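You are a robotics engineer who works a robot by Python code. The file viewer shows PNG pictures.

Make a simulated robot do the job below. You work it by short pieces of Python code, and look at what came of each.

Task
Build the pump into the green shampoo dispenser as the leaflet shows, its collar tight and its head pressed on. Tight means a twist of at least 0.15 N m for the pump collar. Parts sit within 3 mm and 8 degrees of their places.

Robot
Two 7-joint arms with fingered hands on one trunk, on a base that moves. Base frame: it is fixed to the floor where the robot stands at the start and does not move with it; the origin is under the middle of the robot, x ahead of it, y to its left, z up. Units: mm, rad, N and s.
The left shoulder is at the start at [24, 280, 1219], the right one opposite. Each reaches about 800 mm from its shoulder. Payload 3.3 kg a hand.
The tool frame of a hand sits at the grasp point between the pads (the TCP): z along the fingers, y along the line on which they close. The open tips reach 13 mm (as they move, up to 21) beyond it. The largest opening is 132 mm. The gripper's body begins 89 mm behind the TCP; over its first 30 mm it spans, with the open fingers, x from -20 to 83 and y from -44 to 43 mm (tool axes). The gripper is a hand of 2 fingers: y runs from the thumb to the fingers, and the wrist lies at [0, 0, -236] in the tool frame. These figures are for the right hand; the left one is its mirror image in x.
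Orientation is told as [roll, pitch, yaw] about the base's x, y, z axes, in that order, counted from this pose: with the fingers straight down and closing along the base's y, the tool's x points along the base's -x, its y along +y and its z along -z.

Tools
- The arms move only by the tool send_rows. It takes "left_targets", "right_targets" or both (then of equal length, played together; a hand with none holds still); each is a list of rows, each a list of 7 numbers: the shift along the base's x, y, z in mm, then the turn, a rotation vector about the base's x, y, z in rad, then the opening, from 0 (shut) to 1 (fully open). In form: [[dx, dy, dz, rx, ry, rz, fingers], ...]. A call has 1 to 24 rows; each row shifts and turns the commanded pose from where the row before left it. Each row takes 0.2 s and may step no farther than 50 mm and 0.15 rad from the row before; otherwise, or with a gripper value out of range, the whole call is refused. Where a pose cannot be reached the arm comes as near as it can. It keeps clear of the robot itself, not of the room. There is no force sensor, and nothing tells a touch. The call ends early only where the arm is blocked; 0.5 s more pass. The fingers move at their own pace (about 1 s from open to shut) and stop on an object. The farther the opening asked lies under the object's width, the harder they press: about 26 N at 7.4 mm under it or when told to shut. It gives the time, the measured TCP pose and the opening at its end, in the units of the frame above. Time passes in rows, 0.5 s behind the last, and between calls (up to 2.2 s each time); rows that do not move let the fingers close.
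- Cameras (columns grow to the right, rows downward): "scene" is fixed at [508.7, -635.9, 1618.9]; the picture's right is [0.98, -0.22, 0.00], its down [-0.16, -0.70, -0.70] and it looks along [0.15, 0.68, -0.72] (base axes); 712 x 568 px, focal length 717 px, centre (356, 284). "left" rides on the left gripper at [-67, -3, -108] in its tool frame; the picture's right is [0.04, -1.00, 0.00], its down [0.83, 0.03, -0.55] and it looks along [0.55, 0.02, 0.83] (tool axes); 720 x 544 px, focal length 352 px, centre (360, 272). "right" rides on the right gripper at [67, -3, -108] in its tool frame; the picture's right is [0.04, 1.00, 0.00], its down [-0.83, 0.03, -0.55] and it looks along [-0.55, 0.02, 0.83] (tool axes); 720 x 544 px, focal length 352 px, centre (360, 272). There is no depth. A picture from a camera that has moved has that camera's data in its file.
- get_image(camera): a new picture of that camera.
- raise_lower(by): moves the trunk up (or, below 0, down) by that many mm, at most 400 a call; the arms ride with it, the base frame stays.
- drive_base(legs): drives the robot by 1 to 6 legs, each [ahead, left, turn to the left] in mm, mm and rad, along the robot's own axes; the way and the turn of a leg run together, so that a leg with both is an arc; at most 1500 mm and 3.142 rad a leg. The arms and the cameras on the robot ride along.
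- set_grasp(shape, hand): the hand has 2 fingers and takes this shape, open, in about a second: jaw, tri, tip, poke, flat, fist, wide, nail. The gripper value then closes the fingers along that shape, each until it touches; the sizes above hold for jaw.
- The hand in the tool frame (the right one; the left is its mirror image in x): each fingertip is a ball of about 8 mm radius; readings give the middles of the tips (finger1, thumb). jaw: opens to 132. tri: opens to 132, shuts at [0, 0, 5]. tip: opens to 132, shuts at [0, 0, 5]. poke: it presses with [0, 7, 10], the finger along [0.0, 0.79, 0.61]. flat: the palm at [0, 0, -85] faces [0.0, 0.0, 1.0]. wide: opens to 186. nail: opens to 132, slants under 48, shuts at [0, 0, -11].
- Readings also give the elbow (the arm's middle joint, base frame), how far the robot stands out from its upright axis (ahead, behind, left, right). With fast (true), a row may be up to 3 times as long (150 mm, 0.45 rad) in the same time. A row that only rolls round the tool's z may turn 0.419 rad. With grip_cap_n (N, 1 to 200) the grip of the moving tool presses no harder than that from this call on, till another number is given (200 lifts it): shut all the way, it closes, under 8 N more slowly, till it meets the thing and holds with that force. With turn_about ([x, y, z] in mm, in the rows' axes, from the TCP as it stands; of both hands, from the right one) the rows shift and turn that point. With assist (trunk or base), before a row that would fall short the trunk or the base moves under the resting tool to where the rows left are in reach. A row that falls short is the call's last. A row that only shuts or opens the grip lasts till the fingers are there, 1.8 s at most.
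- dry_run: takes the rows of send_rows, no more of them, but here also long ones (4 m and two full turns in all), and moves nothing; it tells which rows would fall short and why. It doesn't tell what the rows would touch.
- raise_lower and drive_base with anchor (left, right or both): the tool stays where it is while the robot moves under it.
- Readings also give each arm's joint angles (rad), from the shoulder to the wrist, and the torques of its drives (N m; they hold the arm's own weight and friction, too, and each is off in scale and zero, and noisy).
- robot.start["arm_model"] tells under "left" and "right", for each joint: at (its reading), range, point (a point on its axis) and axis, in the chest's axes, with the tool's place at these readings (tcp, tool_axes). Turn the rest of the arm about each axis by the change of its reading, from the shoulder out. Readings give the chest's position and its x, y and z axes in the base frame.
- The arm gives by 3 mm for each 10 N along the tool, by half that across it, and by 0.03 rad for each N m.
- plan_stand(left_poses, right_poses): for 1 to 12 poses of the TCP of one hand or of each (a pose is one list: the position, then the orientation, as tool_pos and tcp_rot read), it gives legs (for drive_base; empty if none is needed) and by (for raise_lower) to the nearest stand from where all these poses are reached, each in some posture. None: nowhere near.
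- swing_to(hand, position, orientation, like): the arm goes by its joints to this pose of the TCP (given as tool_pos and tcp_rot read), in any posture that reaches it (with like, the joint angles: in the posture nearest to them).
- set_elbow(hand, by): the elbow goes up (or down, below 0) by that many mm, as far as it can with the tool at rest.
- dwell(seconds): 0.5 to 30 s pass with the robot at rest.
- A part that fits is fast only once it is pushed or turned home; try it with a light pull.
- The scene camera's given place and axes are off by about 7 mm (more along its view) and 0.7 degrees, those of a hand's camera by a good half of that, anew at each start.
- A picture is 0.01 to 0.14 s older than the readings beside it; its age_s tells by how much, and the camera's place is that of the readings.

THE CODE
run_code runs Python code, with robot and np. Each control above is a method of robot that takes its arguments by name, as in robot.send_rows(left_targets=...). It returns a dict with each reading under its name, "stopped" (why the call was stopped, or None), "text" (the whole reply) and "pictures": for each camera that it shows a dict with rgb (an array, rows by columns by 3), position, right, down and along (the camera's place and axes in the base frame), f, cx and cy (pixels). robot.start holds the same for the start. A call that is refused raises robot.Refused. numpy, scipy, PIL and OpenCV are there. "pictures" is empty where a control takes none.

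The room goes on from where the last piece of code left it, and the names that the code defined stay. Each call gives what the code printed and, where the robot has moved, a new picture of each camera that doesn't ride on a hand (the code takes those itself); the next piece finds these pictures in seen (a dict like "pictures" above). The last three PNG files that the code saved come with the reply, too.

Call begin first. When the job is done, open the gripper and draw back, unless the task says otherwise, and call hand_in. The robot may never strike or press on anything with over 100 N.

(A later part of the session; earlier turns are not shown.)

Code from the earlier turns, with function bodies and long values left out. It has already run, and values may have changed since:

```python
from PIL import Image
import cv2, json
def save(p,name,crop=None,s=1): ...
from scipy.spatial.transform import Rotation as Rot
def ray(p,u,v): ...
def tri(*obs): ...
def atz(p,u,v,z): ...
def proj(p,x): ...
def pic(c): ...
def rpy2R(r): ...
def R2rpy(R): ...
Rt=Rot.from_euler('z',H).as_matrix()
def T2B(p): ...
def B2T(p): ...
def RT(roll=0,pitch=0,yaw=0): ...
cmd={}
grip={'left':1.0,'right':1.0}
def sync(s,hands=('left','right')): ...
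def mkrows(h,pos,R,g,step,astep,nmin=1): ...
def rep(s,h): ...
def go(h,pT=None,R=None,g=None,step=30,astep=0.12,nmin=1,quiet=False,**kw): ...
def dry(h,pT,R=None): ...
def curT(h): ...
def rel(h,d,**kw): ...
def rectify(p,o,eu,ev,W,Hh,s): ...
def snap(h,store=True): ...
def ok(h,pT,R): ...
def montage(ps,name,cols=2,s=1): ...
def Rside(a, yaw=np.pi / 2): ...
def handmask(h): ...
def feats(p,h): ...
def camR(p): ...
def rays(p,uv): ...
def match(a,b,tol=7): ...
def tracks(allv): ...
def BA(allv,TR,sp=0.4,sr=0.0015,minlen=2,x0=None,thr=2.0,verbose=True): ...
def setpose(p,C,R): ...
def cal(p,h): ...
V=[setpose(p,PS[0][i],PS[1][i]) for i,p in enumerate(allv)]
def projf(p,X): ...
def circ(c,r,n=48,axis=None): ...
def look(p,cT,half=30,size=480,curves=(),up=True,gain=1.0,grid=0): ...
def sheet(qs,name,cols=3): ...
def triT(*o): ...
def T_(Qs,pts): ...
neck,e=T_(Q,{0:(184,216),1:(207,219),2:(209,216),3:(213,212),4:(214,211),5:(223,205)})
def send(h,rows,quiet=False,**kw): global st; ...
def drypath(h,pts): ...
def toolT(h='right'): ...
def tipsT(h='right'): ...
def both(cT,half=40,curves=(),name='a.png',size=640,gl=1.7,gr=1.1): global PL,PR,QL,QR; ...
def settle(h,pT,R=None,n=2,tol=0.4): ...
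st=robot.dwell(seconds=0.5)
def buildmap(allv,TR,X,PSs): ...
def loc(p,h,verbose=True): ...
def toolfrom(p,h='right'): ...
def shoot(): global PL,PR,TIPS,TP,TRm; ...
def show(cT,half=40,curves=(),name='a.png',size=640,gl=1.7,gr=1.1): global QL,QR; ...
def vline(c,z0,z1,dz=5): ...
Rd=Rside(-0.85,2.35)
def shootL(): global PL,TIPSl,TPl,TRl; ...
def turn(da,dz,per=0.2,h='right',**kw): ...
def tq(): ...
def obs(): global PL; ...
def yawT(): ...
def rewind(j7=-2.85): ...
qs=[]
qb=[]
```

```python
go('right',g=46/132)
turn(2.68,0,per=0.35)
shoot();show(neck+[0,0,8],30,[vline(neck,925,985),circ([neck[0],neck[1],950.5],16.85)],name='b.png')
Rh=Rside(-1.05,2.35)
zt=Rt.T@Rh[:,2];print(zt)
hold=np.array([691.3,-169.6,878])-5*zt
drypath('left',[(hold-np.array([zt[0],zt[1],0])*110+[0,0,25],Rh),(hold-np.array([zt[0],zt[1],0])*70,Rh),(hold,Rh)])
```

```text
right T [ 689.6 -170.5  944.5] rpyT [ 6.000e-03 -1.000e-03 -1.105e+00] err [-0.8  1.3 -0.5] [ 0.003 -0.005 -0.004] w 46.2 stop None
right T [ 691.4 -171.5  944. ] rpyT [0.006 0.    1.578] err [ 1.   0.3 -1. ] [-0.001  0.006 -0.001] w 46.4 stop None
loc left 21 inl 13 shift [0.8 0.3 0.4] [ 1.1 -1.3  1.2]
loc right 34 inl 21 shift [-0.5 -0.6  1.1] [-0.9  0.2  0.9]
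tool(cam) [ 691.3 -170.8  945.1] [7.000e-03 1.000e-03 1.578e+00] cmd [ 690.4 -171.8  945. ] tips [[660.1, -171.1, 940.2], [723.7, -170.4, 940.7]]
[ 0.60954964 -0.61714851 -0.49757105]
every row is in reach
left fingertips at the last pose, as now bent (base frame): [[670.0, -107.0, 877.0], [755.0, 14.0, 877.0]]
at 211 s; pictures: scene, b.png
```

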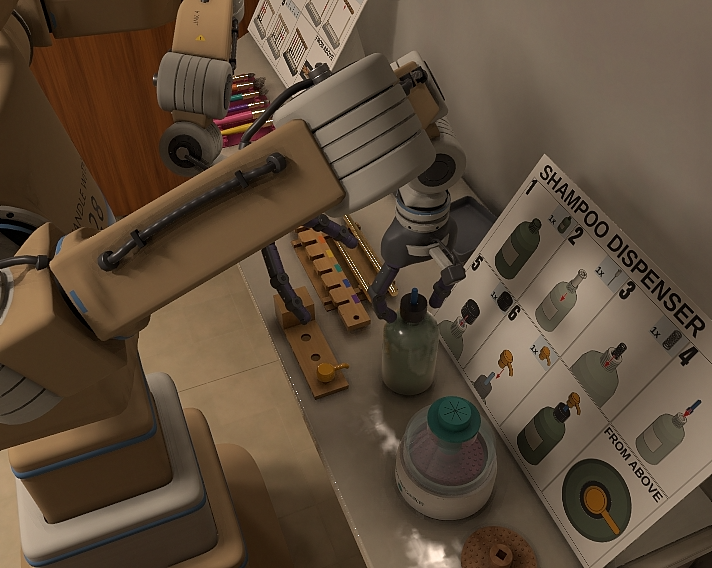

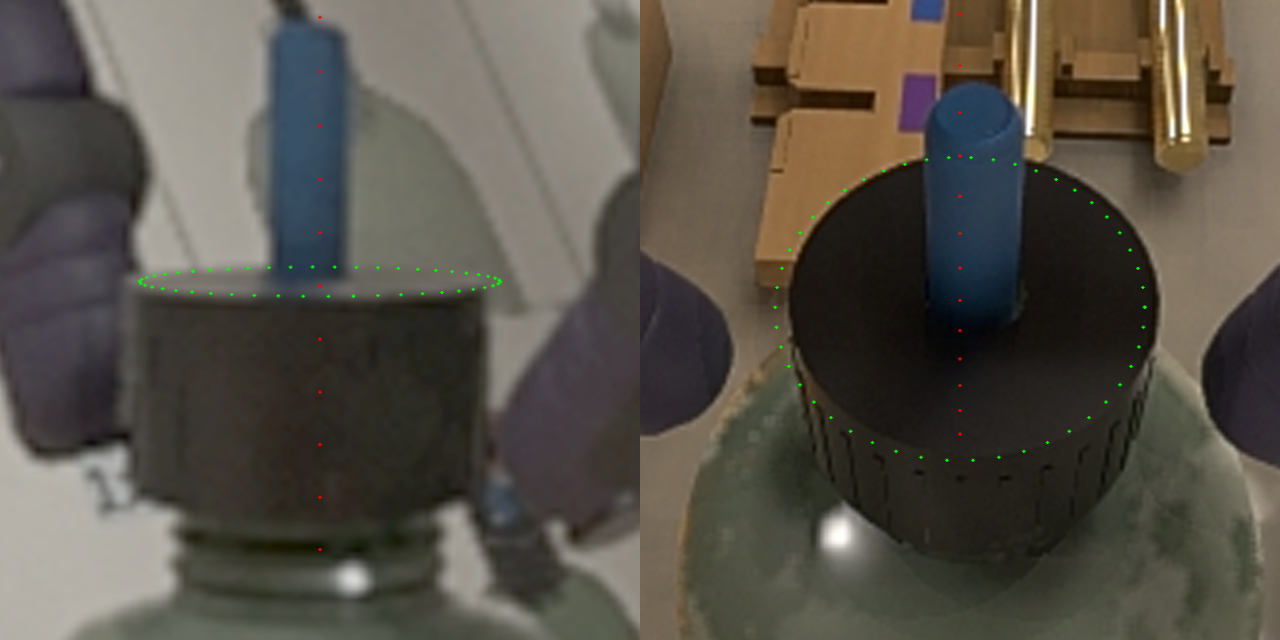

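```python
axis=np.array([692.2,-170.2,0])
dh=np.array([zt[0],zt[1],0]);dh/=np.linalg.norm(dh)
bias=np.array([2.5,-0.3,-2])
hold=axis+[0,0,878]-5*zt-bias
go('left',hold-dh*100+[0,0,35],Rh,g=110/132,step=15)
go('left',hold-dh*30+[0,0,15],step=12)
go('left',hold,step=8)
shootL();PR=loc(cal(snap('right',False),'right'),'right')
show(axis+[0,0,890],80,[TIPSl,vline(axis,800,980,10)],size=760)
print(TIPSl.mean(0),st['left_joint angles'])
```

```text
left T [620.2 -95.9 915.7] rpyT [-0.004  1.041  2.351] err [ 3.8 -0.2 -1.8] [0.007 0.006 0.004] w 111.4 stop None
left T [ 669.4 -145.4  894.5] rpyT [1.000e-03 1.045e+00 2.354e+00] err [ 3.9  0.1 -3. ] [0.002 0.004 0.003] w 108.4 stop None
left T [ 689.6 -166.7  881.1] rpyT [-2.000e-03  1.045e+00  2.352e+00] err [ 2.9  0.1 -1.4] [0.004 0.004 0.004] w 108.4 stop None
loc left 17 inl 12 shift [-0.1 -0.3  0.3] [ 0.1 -0.8 -0.9]
left tool [ 690.2 -166.9  881.7] [[648.0, -213.8, 879.4], [739.0, -125.1, 879.3]]
loc right 13 inl 9 shift [ 1.  -0.7  0.3] [-1.1 -2.1  0. ]
[ 693.51746389 -169.43093613  879.34880952] [1.363, -0.052, -2.103, 1.562, -0.01, -0.824, 0.246]
at 216 s; pictures: scene, a.png
```

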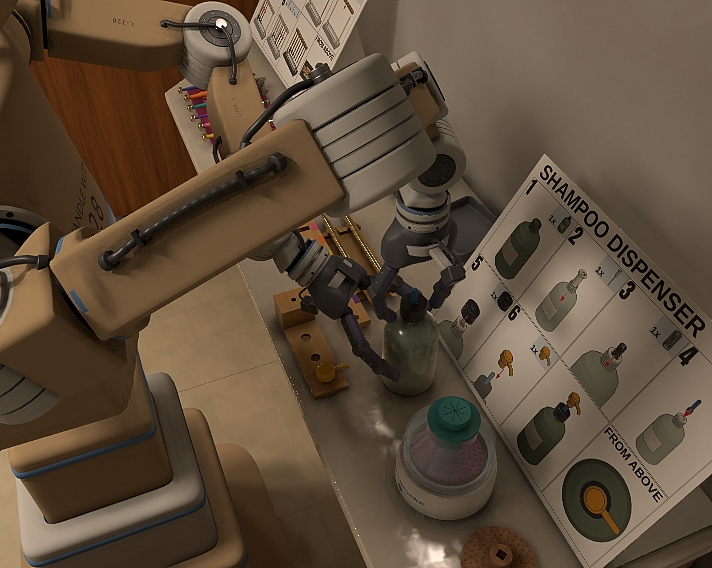

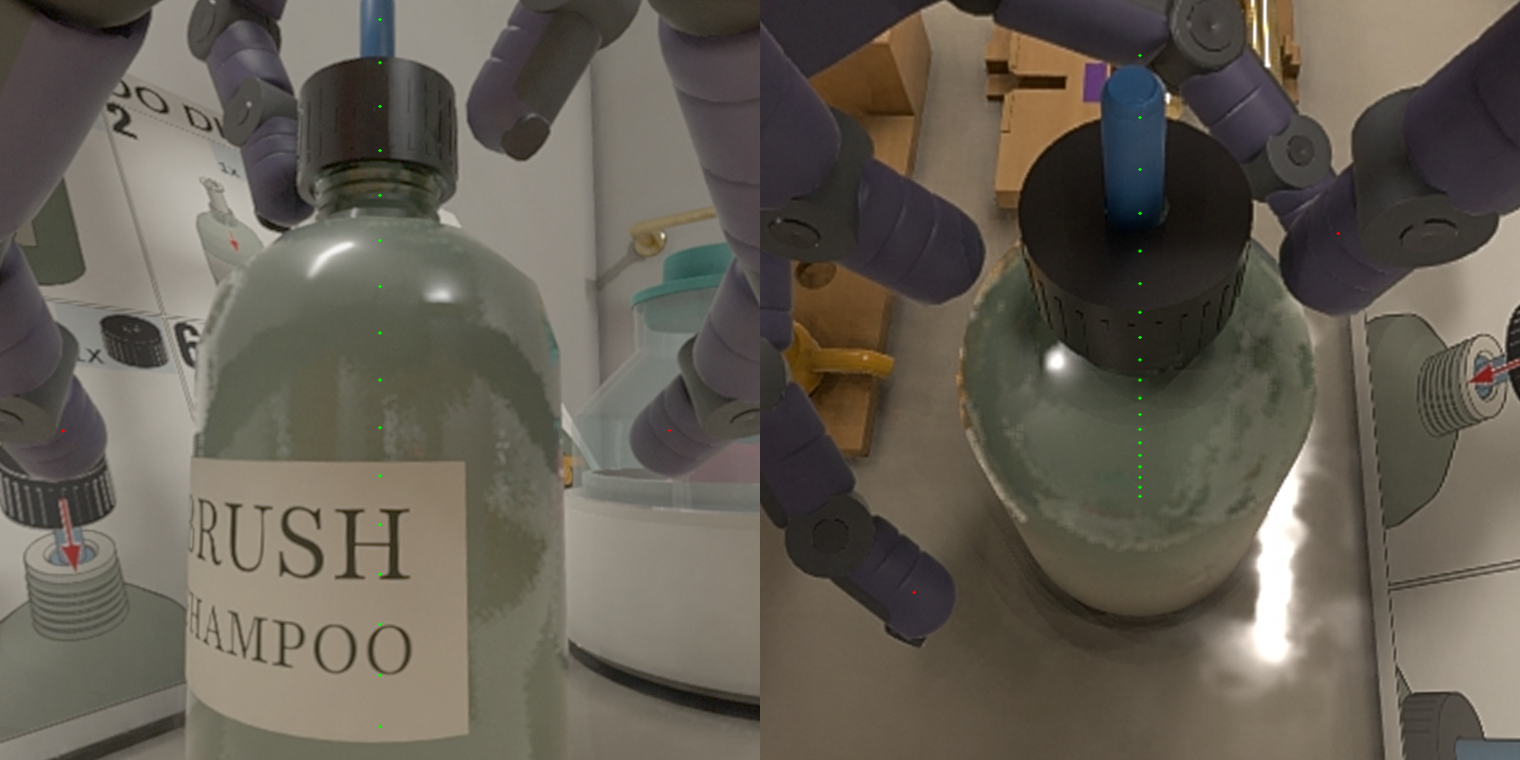

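```python
rel('left',[-1.3,-1.3,0]);go('left',g=82/132)
shootL();q1=look(PL,axis+[0,0,890],70,640,[TIPSl,vline(axis,800,980,10)],gain=1.6)
go('left',g=0,grip_cap_n=6)
go('left',g=0,grip_cap_n=20,nmin=2)
shootL();q2=look(PL,axis+[0,0,890],70,640,[TIPSl,vline(axis,800,980,10)],gain=1.6);sheet([q1,q2],'b.png',2)
shoot();show(axis+[0,0,942],30,[vline(axis,925,985),circ(axis+[0,0,950.2],16.85)])
```

```text
left T [ 688.9 -166.1  880.7] rpyT [-2.000e-03  1.045e+00  2.352e+00] err [ 3.5  2.1 -1.8] [0.004 0.004 0.004] w 108.4 stop None
left T [ 688.8 -166.   880.7] rpyT [-2.000e-03  1.045e+00  2.352e+00] err [ 3.4  2.1 -1.8] [0.004 0.004 0.004] w 80.6 stop None
loc left 15 inl 8 shift [0.1 0.4 0.3] [-0.2 -0.6  0.7]
left tool [ 688.5 -167.9  881.4] [[657.3, -205.2, 879.0], [726.2, -134.5, 879.1]]
left T [ 688.8 -166.2  880.7] rpyT [-0.003  1.045  2.351] err [ 3.5  2.  -1.8] [0.004 0.003 0.004] w 67.1 stop None
left T [ 689.1 -166.2  880.7] rpyT [-1.000e-03  1.045e+00  2.353e+00] err [ 3.8  1.9 -1.8] [0.003 0.004 0.004] w 65.4 stop None
loc left 15 inl 8 shift [0.3 0.5 0.4] [ 0.1 -0.6  0.9]
left tool [ 689.  -167.9  881.5] [[663.7, -198.9, 879.0], [721.6, -140.7, 880.5]]
loc left 15 inl 10 shift [0.1 0.5 0.3] [-0.1 -0.8  0.9]
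loc right 15 inl 11 shift [ 0.8 -0.9  0.5] [-0.9 -1.6  0.2]
tool(cam) [ 690.5 -170.5  944.7] [6.000e-03 1.000e-03 1.575e+00] cmd [ 690.4 -171.8  945. ] tips [[659.4, -170.6, 939.8], [723.0, -170.1, 940.4]]
at 219 s; pictures: scene, b.png, a.png
```

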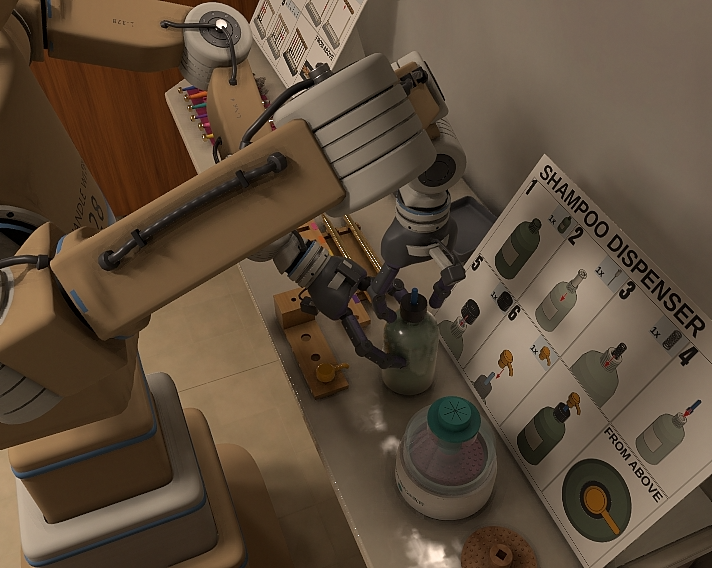

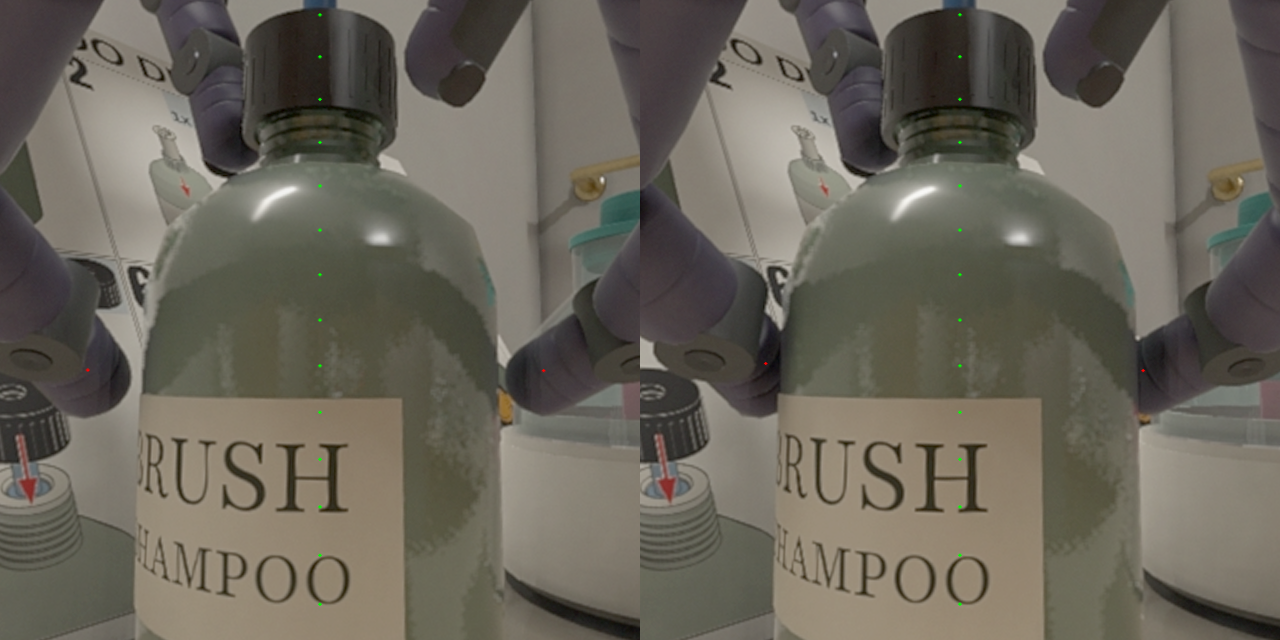

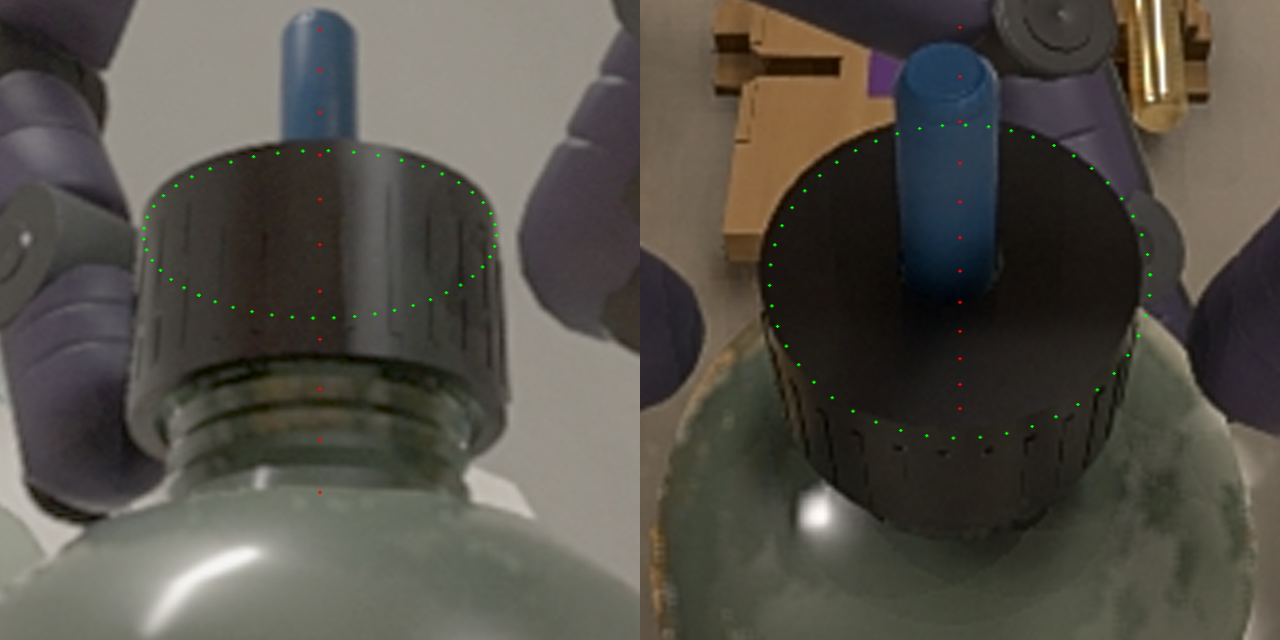

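```python
rel('right',[0.5,1.0,1.0],quiet=True)
rewind(-2.95);print(st['right_joint angles'])
base=[]
for i in range(6):
    st=robot.dwell(seconds=0.5);base.append(tq()[6])
print('free j7',base,np.mean(base))
go('right',g=0,grip_cap_n=12)
qs=[];qb=[]
def obs():
    global PL
    PL=cal(snap('left',False),'left')
    qs.append(look(PL,axis+[0,0,938],28,450,[vline(axis,925,985)],gain=1.7));qb.append(look(PL,axis+[0,0,865],55,450,[vline(axis,820,920,10)],gain=1.5))
for i in range(4):
    turn(-1.33,-0.64,per=0.19);print(tq(),st['left_joint torques'],st['right_joint angles'][6]);obs()
sheet(qs+qb,'a.png',4)
```

```text
right T [ 689.7 -168.6  945. ] rpyT [ 0.006 -0.005 -1.958] err [-1.2  2.2 -1. ] [-0.006 -0.005 -0.002] w 46.4 stop None
[2.091, 0.038, -2.346, 1.503, -0.853, 0.538, -2.859]
free j7 [0.1, 0.13, 0.07, 0.09, 0.08, 0.1] 0.09500000000000001
right T [ 690.1 -169.2  944.3] rpyT [ 0.005 -0.005 -1.964] err [-0.8  1.6 -1.7] [-0.006 -0.004 -0.008] w 29.9 stop None
right T [ 690.4 -168.9  943.8] rpyT [3.000e-03 1.000e-03 2.986e+00] err [-0.5  1.9 -1.6] [-0.003 -0.001 -0.011] w 29.2 stop None
[12.17, -0.14, 4.32, -1.18, 0.11, 0.3, 0.08] [12.4, -1.51, 4.62, 0.2, 1.55, -0.19, -0.02] -1.677
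right T [ 690.8 -169.4  943.8] rpyT [ 0.003 -0.006  1.661] err [-0.1  1.4 -0.9] [ 0.005  0.004 -0.006] w 28.4 stop None
[12.42, 0.04, 4.68, -0.45, 0.17, 0.29, 0.12] [11.75, -2.09, 5.24, -0.2, 1.43, -0.03, 0.01] -0.4
right T [ 691.3 -169.3  943.4] rpyT [-0.001  0.     0.33 ] err [ 0.4  1.5 -0.7] [-0.001 -0.    -0.007] w 28.5 stop None
[13.17, -1.07, 5.38, -1.41, 0.54, 0.02, 0.08] [10.76, -2.66, 4.89, 0.91, 1.26, 0.38, -0.11] 0.923
right T [ 690.8 -169.4  943.2] rpyT [ 0.002  0.002 -1.001] err [-0.1  1.4 -0.2] [ 0.003 -0.    -0.008] w 28.4 stop None
[13.54, -0.52, 5.28, -1.32, 0.18, -0.09, 0.1] [11.69, -2.19, 5.06, 0.91, 1.46, 0.09, -0.06] 2.267
at 234 s; pictures: scene, a.png
```

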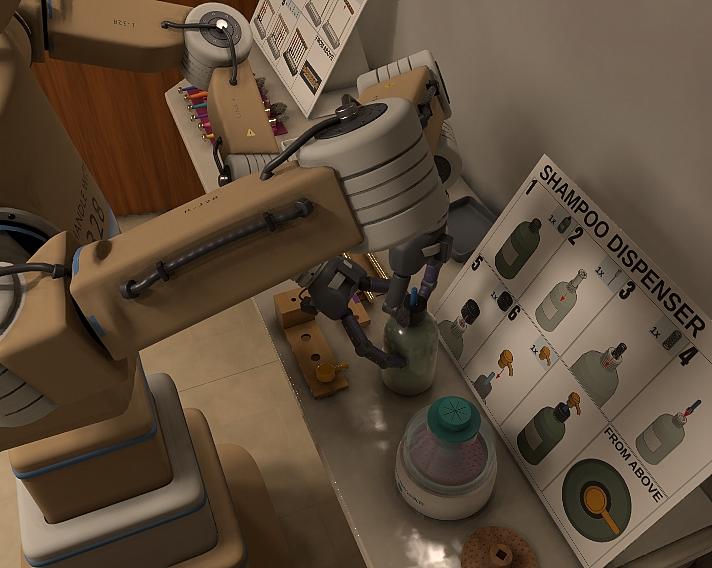

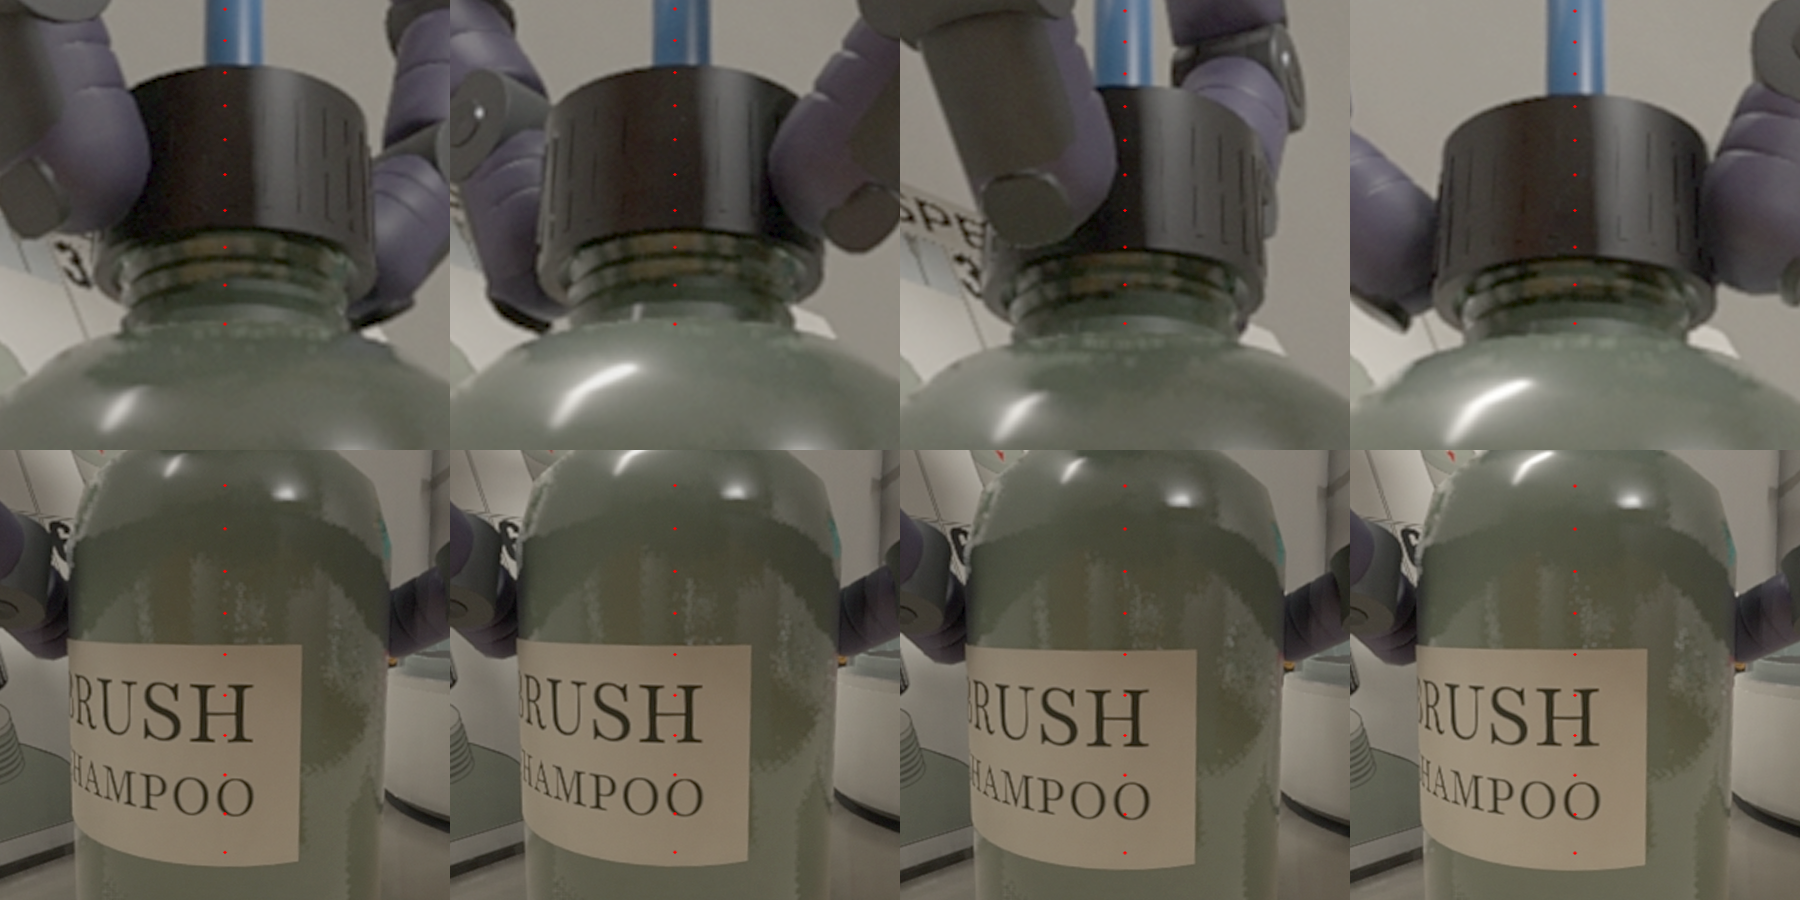

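```python
go('right',g=46/132,quiet=True)
turn(2.6,0,per=0.35,quiet=True)
shoot();show(axis+[0,0,940],30,[vline(axis,925,985),circ([691.4,-169.4,947.7],16.85),circ([691.4,-169.4,927.5],16.85)],name='b.png')
rewind(-2.95)
go('right',g=0,grip_cap_n=12)
qs=[];qb=[];log=[]
for i in range(14):
    turn(-0.38,-0.18,per=0.19,quiet=True)
    ye=Rot.from_matrix(rpy2R(st['right_tcp_rot'])@cmd['right'][1].T).as_rotvec()[2]
    print(i,tq(),round(ye,3),st['right_joint angles'][6],st['right_gripper_width'],st['right_tool_pos'][2])
    if i%4==0: obs()
    if tq()[6]>0.27: break
obs()
sheet(qs+qb,'a.png',len(qs))
```

```text
loc left 9 inl 7 shift [0.5 0.5 1. ] [-0.2 -1.6  1.2]
loc right 21 inl 13 shift [ 0.6 -0.8  0.2] [-1.3 -1.1  1.1]
tool(cam) [ 691.  -169.5  942.7] [ 3.000e-03 -1.000e-03  1.601e+00] cmd [ 690.9 -170.8  943.4] tips [[660.2, -170.3, 936.4], [721.7, -169.3, 937.8]]
right T [ 691.6 -169.5  942.1] rpyT [ 0.004 -0.005 -1.951] err [ 0.7  1.3 -1.3] [-0.006 -0.003 -0.002] w 45.1 stop None
right T [ 691.4 -169.4  942.4] rpyT [ 0.004 -0.004 -1.955] err [ 0.5  1.4 -1. ] [-0.005 -0.003 -0.006] w 29.3 stop None
0 [13.21, 0.15, 3.97, -2.21, 0.05, 0.19, 0.13] -0.011 -2.524 28.6 942.7
1 [13.01, 0.52, 4.15, -1.86, -0.08, 0.14, 0.1] -0.01 -2.19 28.6 943.3
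2 [13.88, -0.39, 4.28, -1.6, 0.03, 0.18, 0.1] -0.007 -1.857 28.1 943.0
3 [13.93, -0.01, 4.64, -1.56, 0.02, 0.0, 0.08] -0.01 -1.515 28.3 942.4
4 [12.97, -0.02, 5.23, -1.57, 0.11, 0.07, 0.11] -0.006 -1.175 28.1 942.2
5 [13.24, -0.26, 4.17, -1.44, -0.19, 0.15, 0.08] -0.005 -0.791 28.0 940.9
6 [12.79, 0.1, 4.53, -0.43, -0.21, 0.24, 0.13] -0.007 -0.426 27.5 940.9
7 [12.6, 0.15, 4.64, -1.33, 0.17, 0.03, 0.12] -0.01 -0.04 27.5 941.6
8 [12.33, -0.31, 4.98, -0.77, 0.42, 0.14, 0.12] -0.011 0.342 27.5 941.5
9 [12.53, -0.34, 5.24, -1.26, 0.46, -0.06, 0.19] -0.009 0.719 27.4 941.2
10 [12.28, 0.07, 4.87, -0.78, 0.2, 0.07, 0.34] -0.003 1.084 27.4 941.0
at 250 s; pictures: scene, b.png, a.png
```

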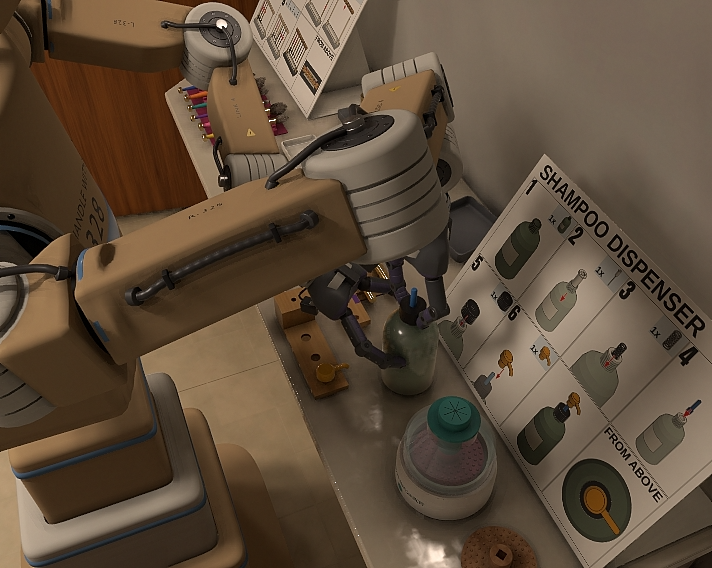

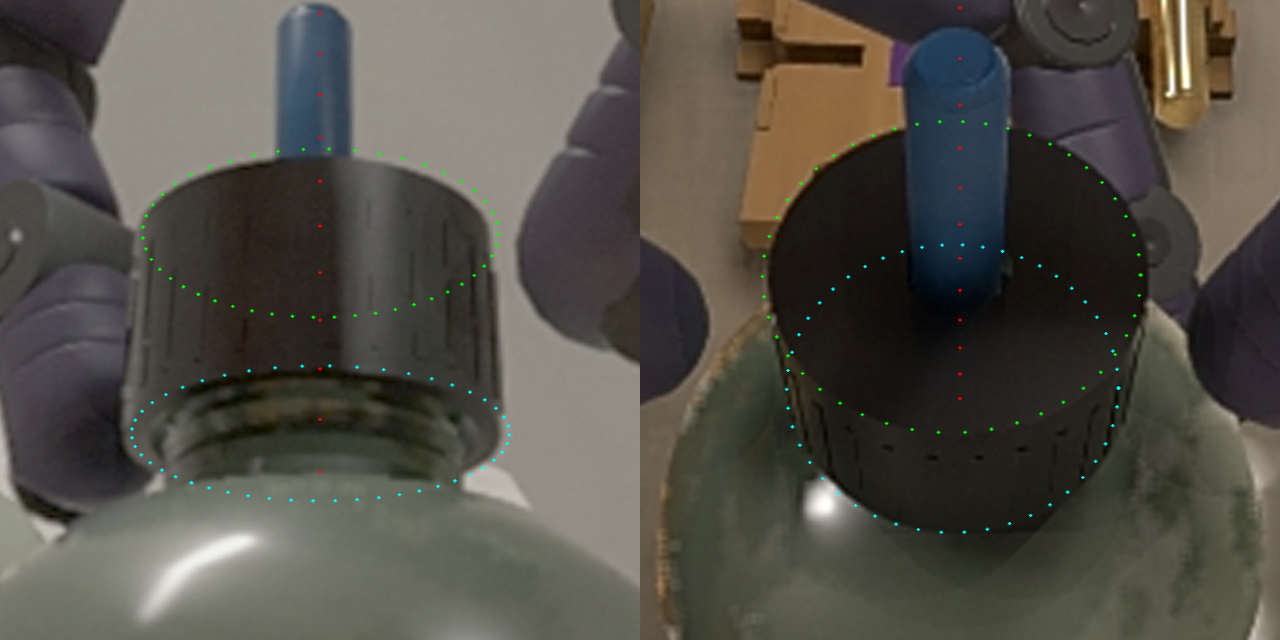

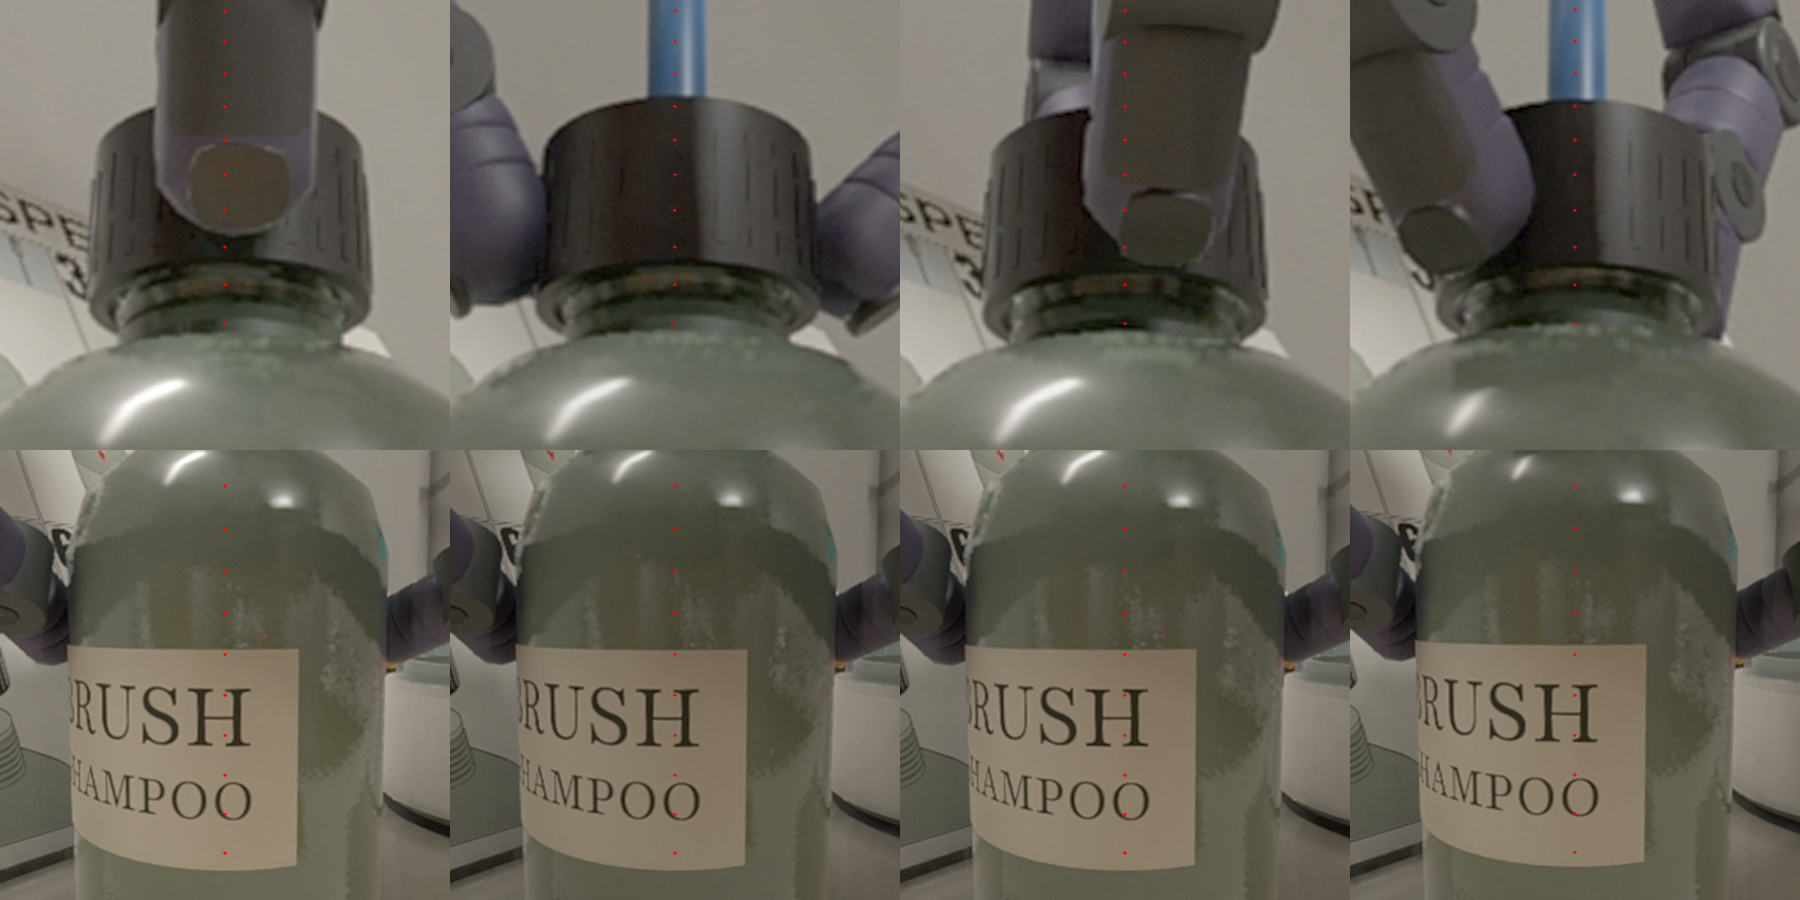

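```python
def avg(n=8):
    global st
    a=[];b=[]
    for i in range(n):
        st=robot.dwell(seconds=0.5);a.append(tq());b.append(st['left_joint torques'])
    a=np.array(a);print('j7',a[:,6],'mean',a.mean(0).round(3),'left',np.mean(b,0).round(3));return a.mean(0)
a1=avg()
```

```text
j7 [0.22 0.3  0.27 0.28 0.26 0.26 0.22 0.28] mean [12.666 -0.48   4.61  -0.765  0.114  0.265  0.261] left [12.72  -1.766  5.735 -0.308  1.649 -0.394  0.064]
at 254 s; pictures: scene
```

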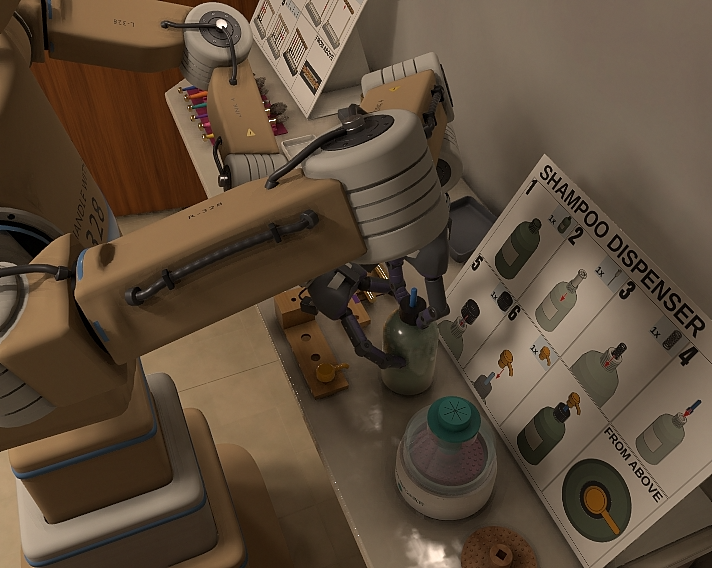

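```python
go('right',g=0,grip_cap_n=20,nmin=2,quiet=True)
qs=[];qb=[];obs()
for i in range(7):
    turn(-0.1,-0.03,per=0.05,quiet=True);t1=tq()[6]
    a=avg(3);m=(a[6]*3+t1)/4;print(i,t1,round(m,3),st['right_joint angles'][6],st['right_gripper_width'])
    if m>0.37: break
obs();sheet(qs+qb,'a.png',2)
```

```text
j7 [0.29 0.27 0.32] mean [12.047  0.35   3.747 -0.677 -0.507  0.357  0.293] left [11.643 -0.76   4.253 -0.28   1.023 -0.48   0.193]
0 0.27 0.288 1.206 27.4
j7 [0.36 0.38 0.36] mean [13.303  0.467  4.243 -1.163 -0.643  0.25   0.367] left [12.127 -0.297  4.517 -0.573  1.2   -0.677  0.2  ]
1 0.38 0.37 1.299 27.3
j7 [0.46 0.43 0.4 ] mean [13.763  0.253  4.267 -1.327 -0.39   0.027  0.43 ] left [12.033 -1.043  4.84  -0.227  1.263 -0.56   0.167]
2 0.46 0.438 1.386 27.4
at 261 s; pictures: scene, a.png
```

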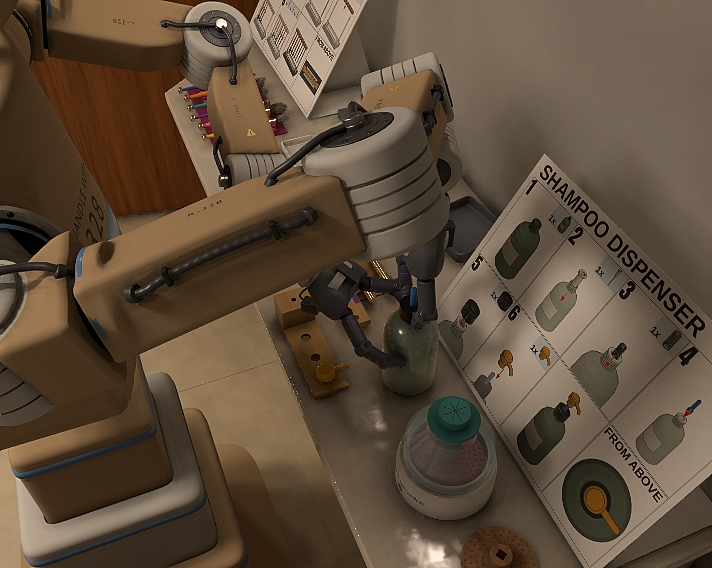

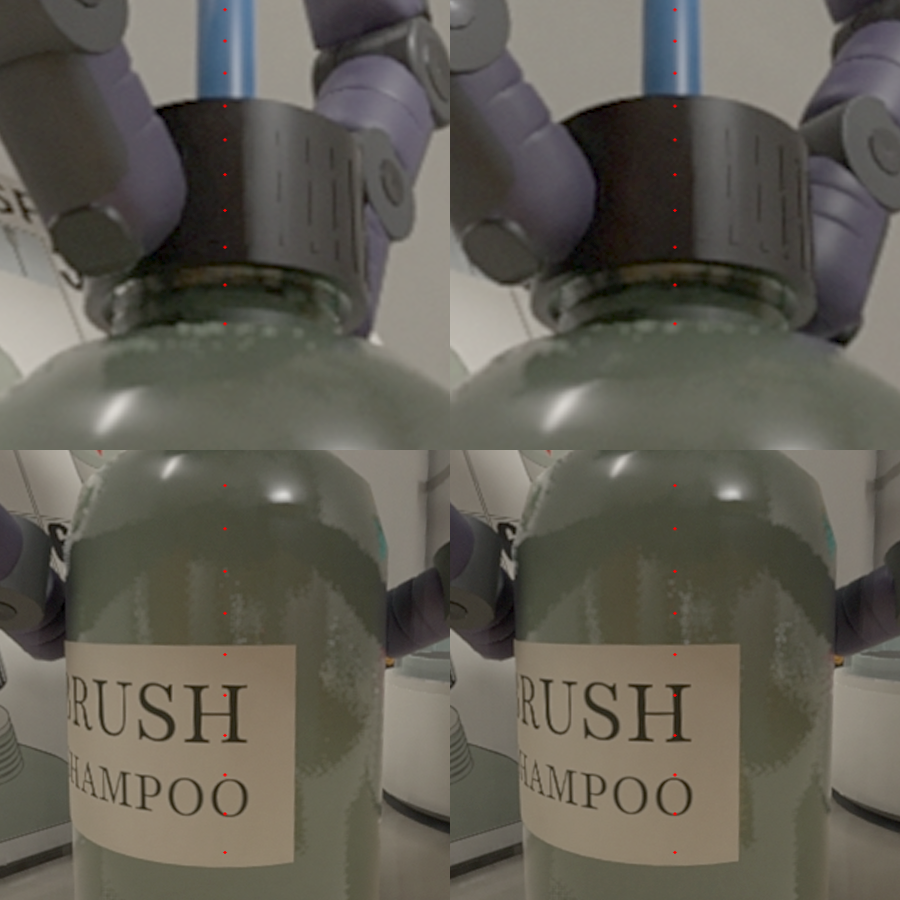

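```python
go('right',g=46/132);a0=avg(6)
go('left',g=80/132);go('left',g=108/132)
go('left',curT('left')-dh*30+[0,0,15],step=10);go('left',curT('left')-dh*60+[0,0,25],Rside(-0.9,2.35),step=15)
turn(1.57-yawT(),0,per=0.35)
shoot();show(axis+[0,0,945],32,[vline(axis,925,985),circ([691.4,-169.4,945],16.85)],name='b.png')
def unwrap(p,c,r=36.3,a0=60,a1=300,z0=825,z1=880,s=5):
    A,Z=np.meshgrid(np.radians(np.arange(a0,a1,1/s)),np.arange(z1,z0,-0.25))
    X=np.stack([c[0]+r*np.cos(A),c[1]+r*np.sin(A),Z],-1);n=np.stack([np.cos(A),np.sin(A),0*A],-1)@Rt.T
    X=X@Rt.T;q=X-p['position'];z=q@p['along']
    mx=(p['cx']+p['f']*(q@p['right'])/z-.5).astype(np.float32);my=(p['cy']+p['f']*(q@p['down'])/z-.5).astype(np.float32)
    im=cv2.remap(np.asarray(p['rgb']).astype(np.uint8),mx,my,cv2.INTER_CUBIC);im[(q*n).sum(-1)>0]=0
    im=(255*(im/255.)**(1/1.5)).astype(np.uint8)
    for a in range(a0,a1,10): cv2.line(im,((a-a0)*s,0),((a-a0)*s,10),(255,0,0),1);cv2.putText(im,str(a),((a-a0)*s+2,22),0,0.4,(255,255,0))
    return im
Image.fromarray(np.vstack([unwrap(V[8],neck,a0=40),unwrap(V[3],neck,a0=40),unwrap(V[17],neck,a0=40),unwrap(PL,[691.4,-169.4],a0=40)])).save('a.png')
```

```text
right T [ 690.4 -169.9  940.7] rpyT [ 0.005  0.003 -0.156] err [-0.5  0.9 -0.7] [ 0.005  0.003 -0.01 ] w 46.5 stop None
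j7 [0.11 0.07 0.06 0.07 0.11 0.11] mean [13.307  0.092  4.252 -1.08  -0.13  -0.055  0.088] left [ 1.1717e+01 -2.2220e+00  4.8370e+00  8.9000e-01  1.3100e+00 -2.0000e-03
  4.0000e-02]
left T [ 688.7 -168.1  880.7] rpyT [-2.000e-03  1.045e+00  2.351e+00] err [ 3.4  0.  -1.8] [0.004 0.003 0.003] w 79.7 stop None
left T [ 688.7 -168.1  880.6] rpyT [-1.000e-03  1.044e+00  2.351e+00] err [ 3.4  0.  -1.9] [0.004 0.005 0.002] w 106.5 stop None
left T [ 666.4 -146.6  895.5] rpyT [-2.000e-03  1.046e+00  2.353e+00] err [ 2.1  0.2 -2. ] [0.003 0.003 0.005] w 106.6 stop None
left T [ 626.7 -105.5  921.1] rpyT [0.009 0.9   2.363] err [ 4.6 -1.4 -1.4] [-0.005  0.003  0.006] w 106.6 stop None
right T [ 689.9 -169.2  940.1] rpyT [7.000e-03 1.000e-03 1.564e+00] err [-1.   1.6 -1.3] [-0.002  0.007 -0.006] w 46.6 stop None
loc left 25 inl 19 shift [0.4 0.3 0.5] [-0.1 -1.4  0.9]
loc right 26 inl 20 shift [-0.2 -0.5 -0.7] [-1.2  0.8 -0.9]
tool(cam) [ 691.1 -168.5  940.7] [0.009 0.004 1.564] cmd [ 690.9 -170.8  941.4] tips [[660.7, -168.2, 936.4], [723.1, -169.2, 935.7]]
at 272 s; pictures: scene, b.png, a.png
```

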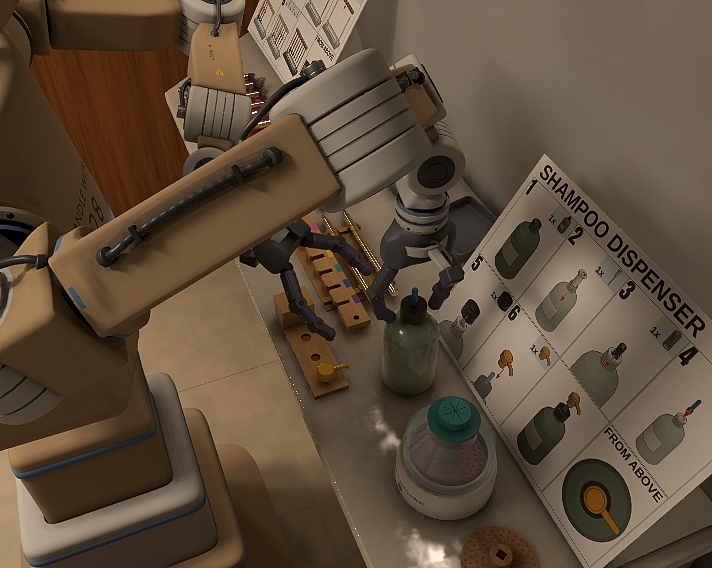

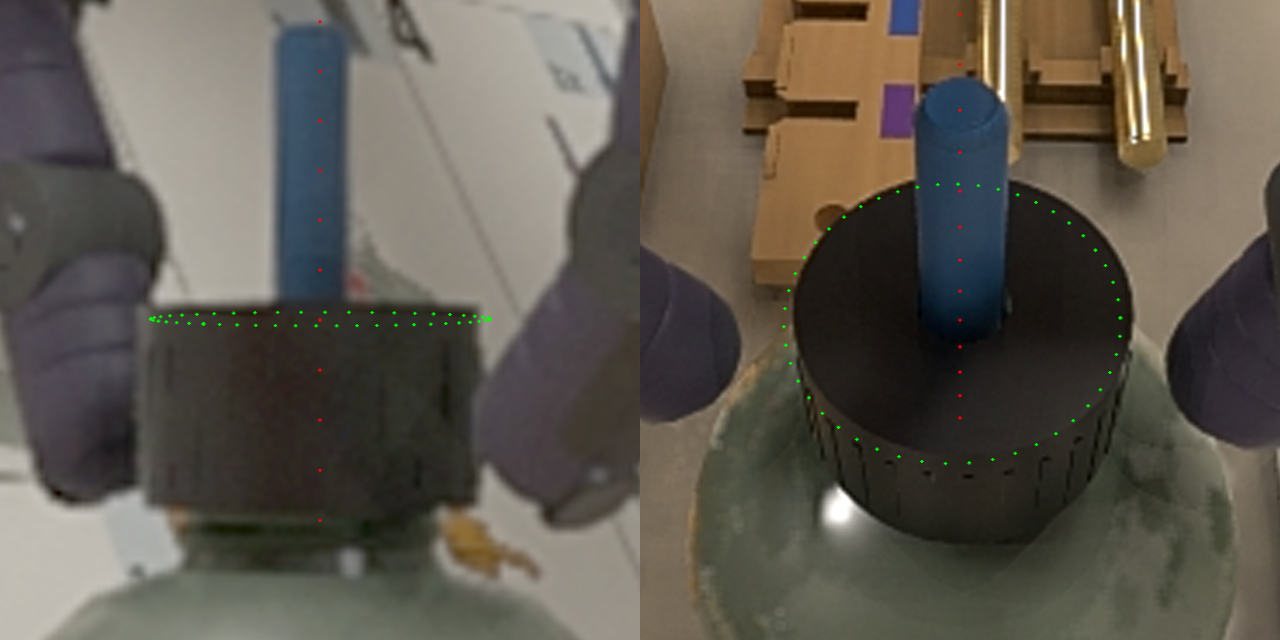

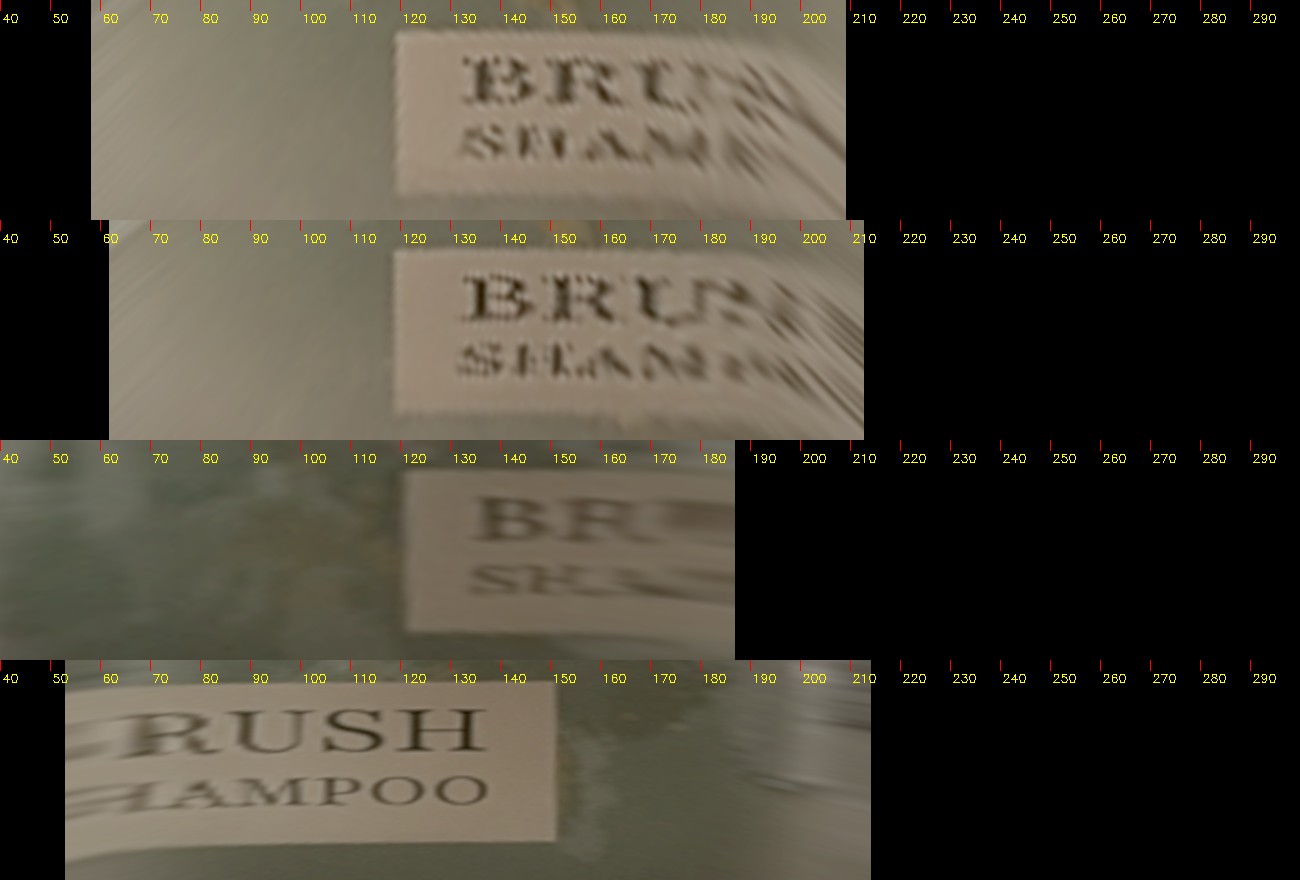

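```python
rel('right',[0.9,0,0.8],quiet=True)
rewind(-2.9)
go('right',g=0,grip_cap_n=10)
turn(-np.radians(282),0,per=0.17);print(tq())
go('right',g=46/132)
rel('right',[0,0,55],step=10)
go('right',None,RT(0,0,0.5),astep=0.14)
shoot();show(axis+[0,0,950],32,[vline(axis,925,985),circ([692.2,-170.2,946],16.85)],name='b.png')
Image.fromarray(np.vstack([unwrap(V[3],neck,35.5,a0=40),unwrap(PL,[692.2,-170.2],35.5,a0=40),unwrap(PR,[692.2,-170.2],35.5,a0=40)])).save('a.png')
```

```text
right T [ 691.8 -169.2  940.1] rpyT [ 0.005  0.003 -1.984] err [ 0.   1.6 -2.1] [ 0.002 -0.006 -0.003] w 46.6 stop None
right T [ 691.8 -169.3  939.8] rpyT [ 0.006  0.003 -1.991] err [ 0.   1.5 -2.4] [ 0.001 -0.007 -0.01 ] w 30.6 stop None
right T [ 691.8 -166.2  941.9] rpyT [ 0.001  0.003 -0.624] err [-0.   4.6 -0.3] [ 0.002  0.002 -0.004] w 30.6 stop None
[13.16, -0.19, 3.79, -1.7, -0.25, -0.21, 0.04]
right T [ 691.7 -168.5  941.3] rpyT [ 0.003  0.002 -0.622] err [-0.1  2.3 -0.9] [ 0.004  0.001 -0.002] w 46.6 stop None
right T [ 692.1 -169.6  996.8] rpyT [ 0.004  0.002 -0.622] err [ 0.3  1.2 -0.4] [ 0.004  0.    -0.002] w 46.9 stop None
right T [ 692.3 -169.2  996.5] rpyT [ 0.009 -0.003  0.495] err [ 0.5  1.6 -0.7] [ 0.009  0.003 -0.005] w 46.9 stop None
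loc left 30 inl 21 shift [0.2 0.5 0.4] [-0.  -1.3  1. ]
loc right 44 inl 38 shift [ 0.1 -0.5  0. ] [-1.1 -1.  -0.4]
tool(cam) [ 692.2 -169.1  997.2] [ 0.008 -0.002  0.498] cmd [ 691.8 -170.8  997.2] tips [[677.2, -142.0, 992.5], [706.9, -196.4, 992.2]]
at 287 s; pictures: scene, b.png, a.png
```

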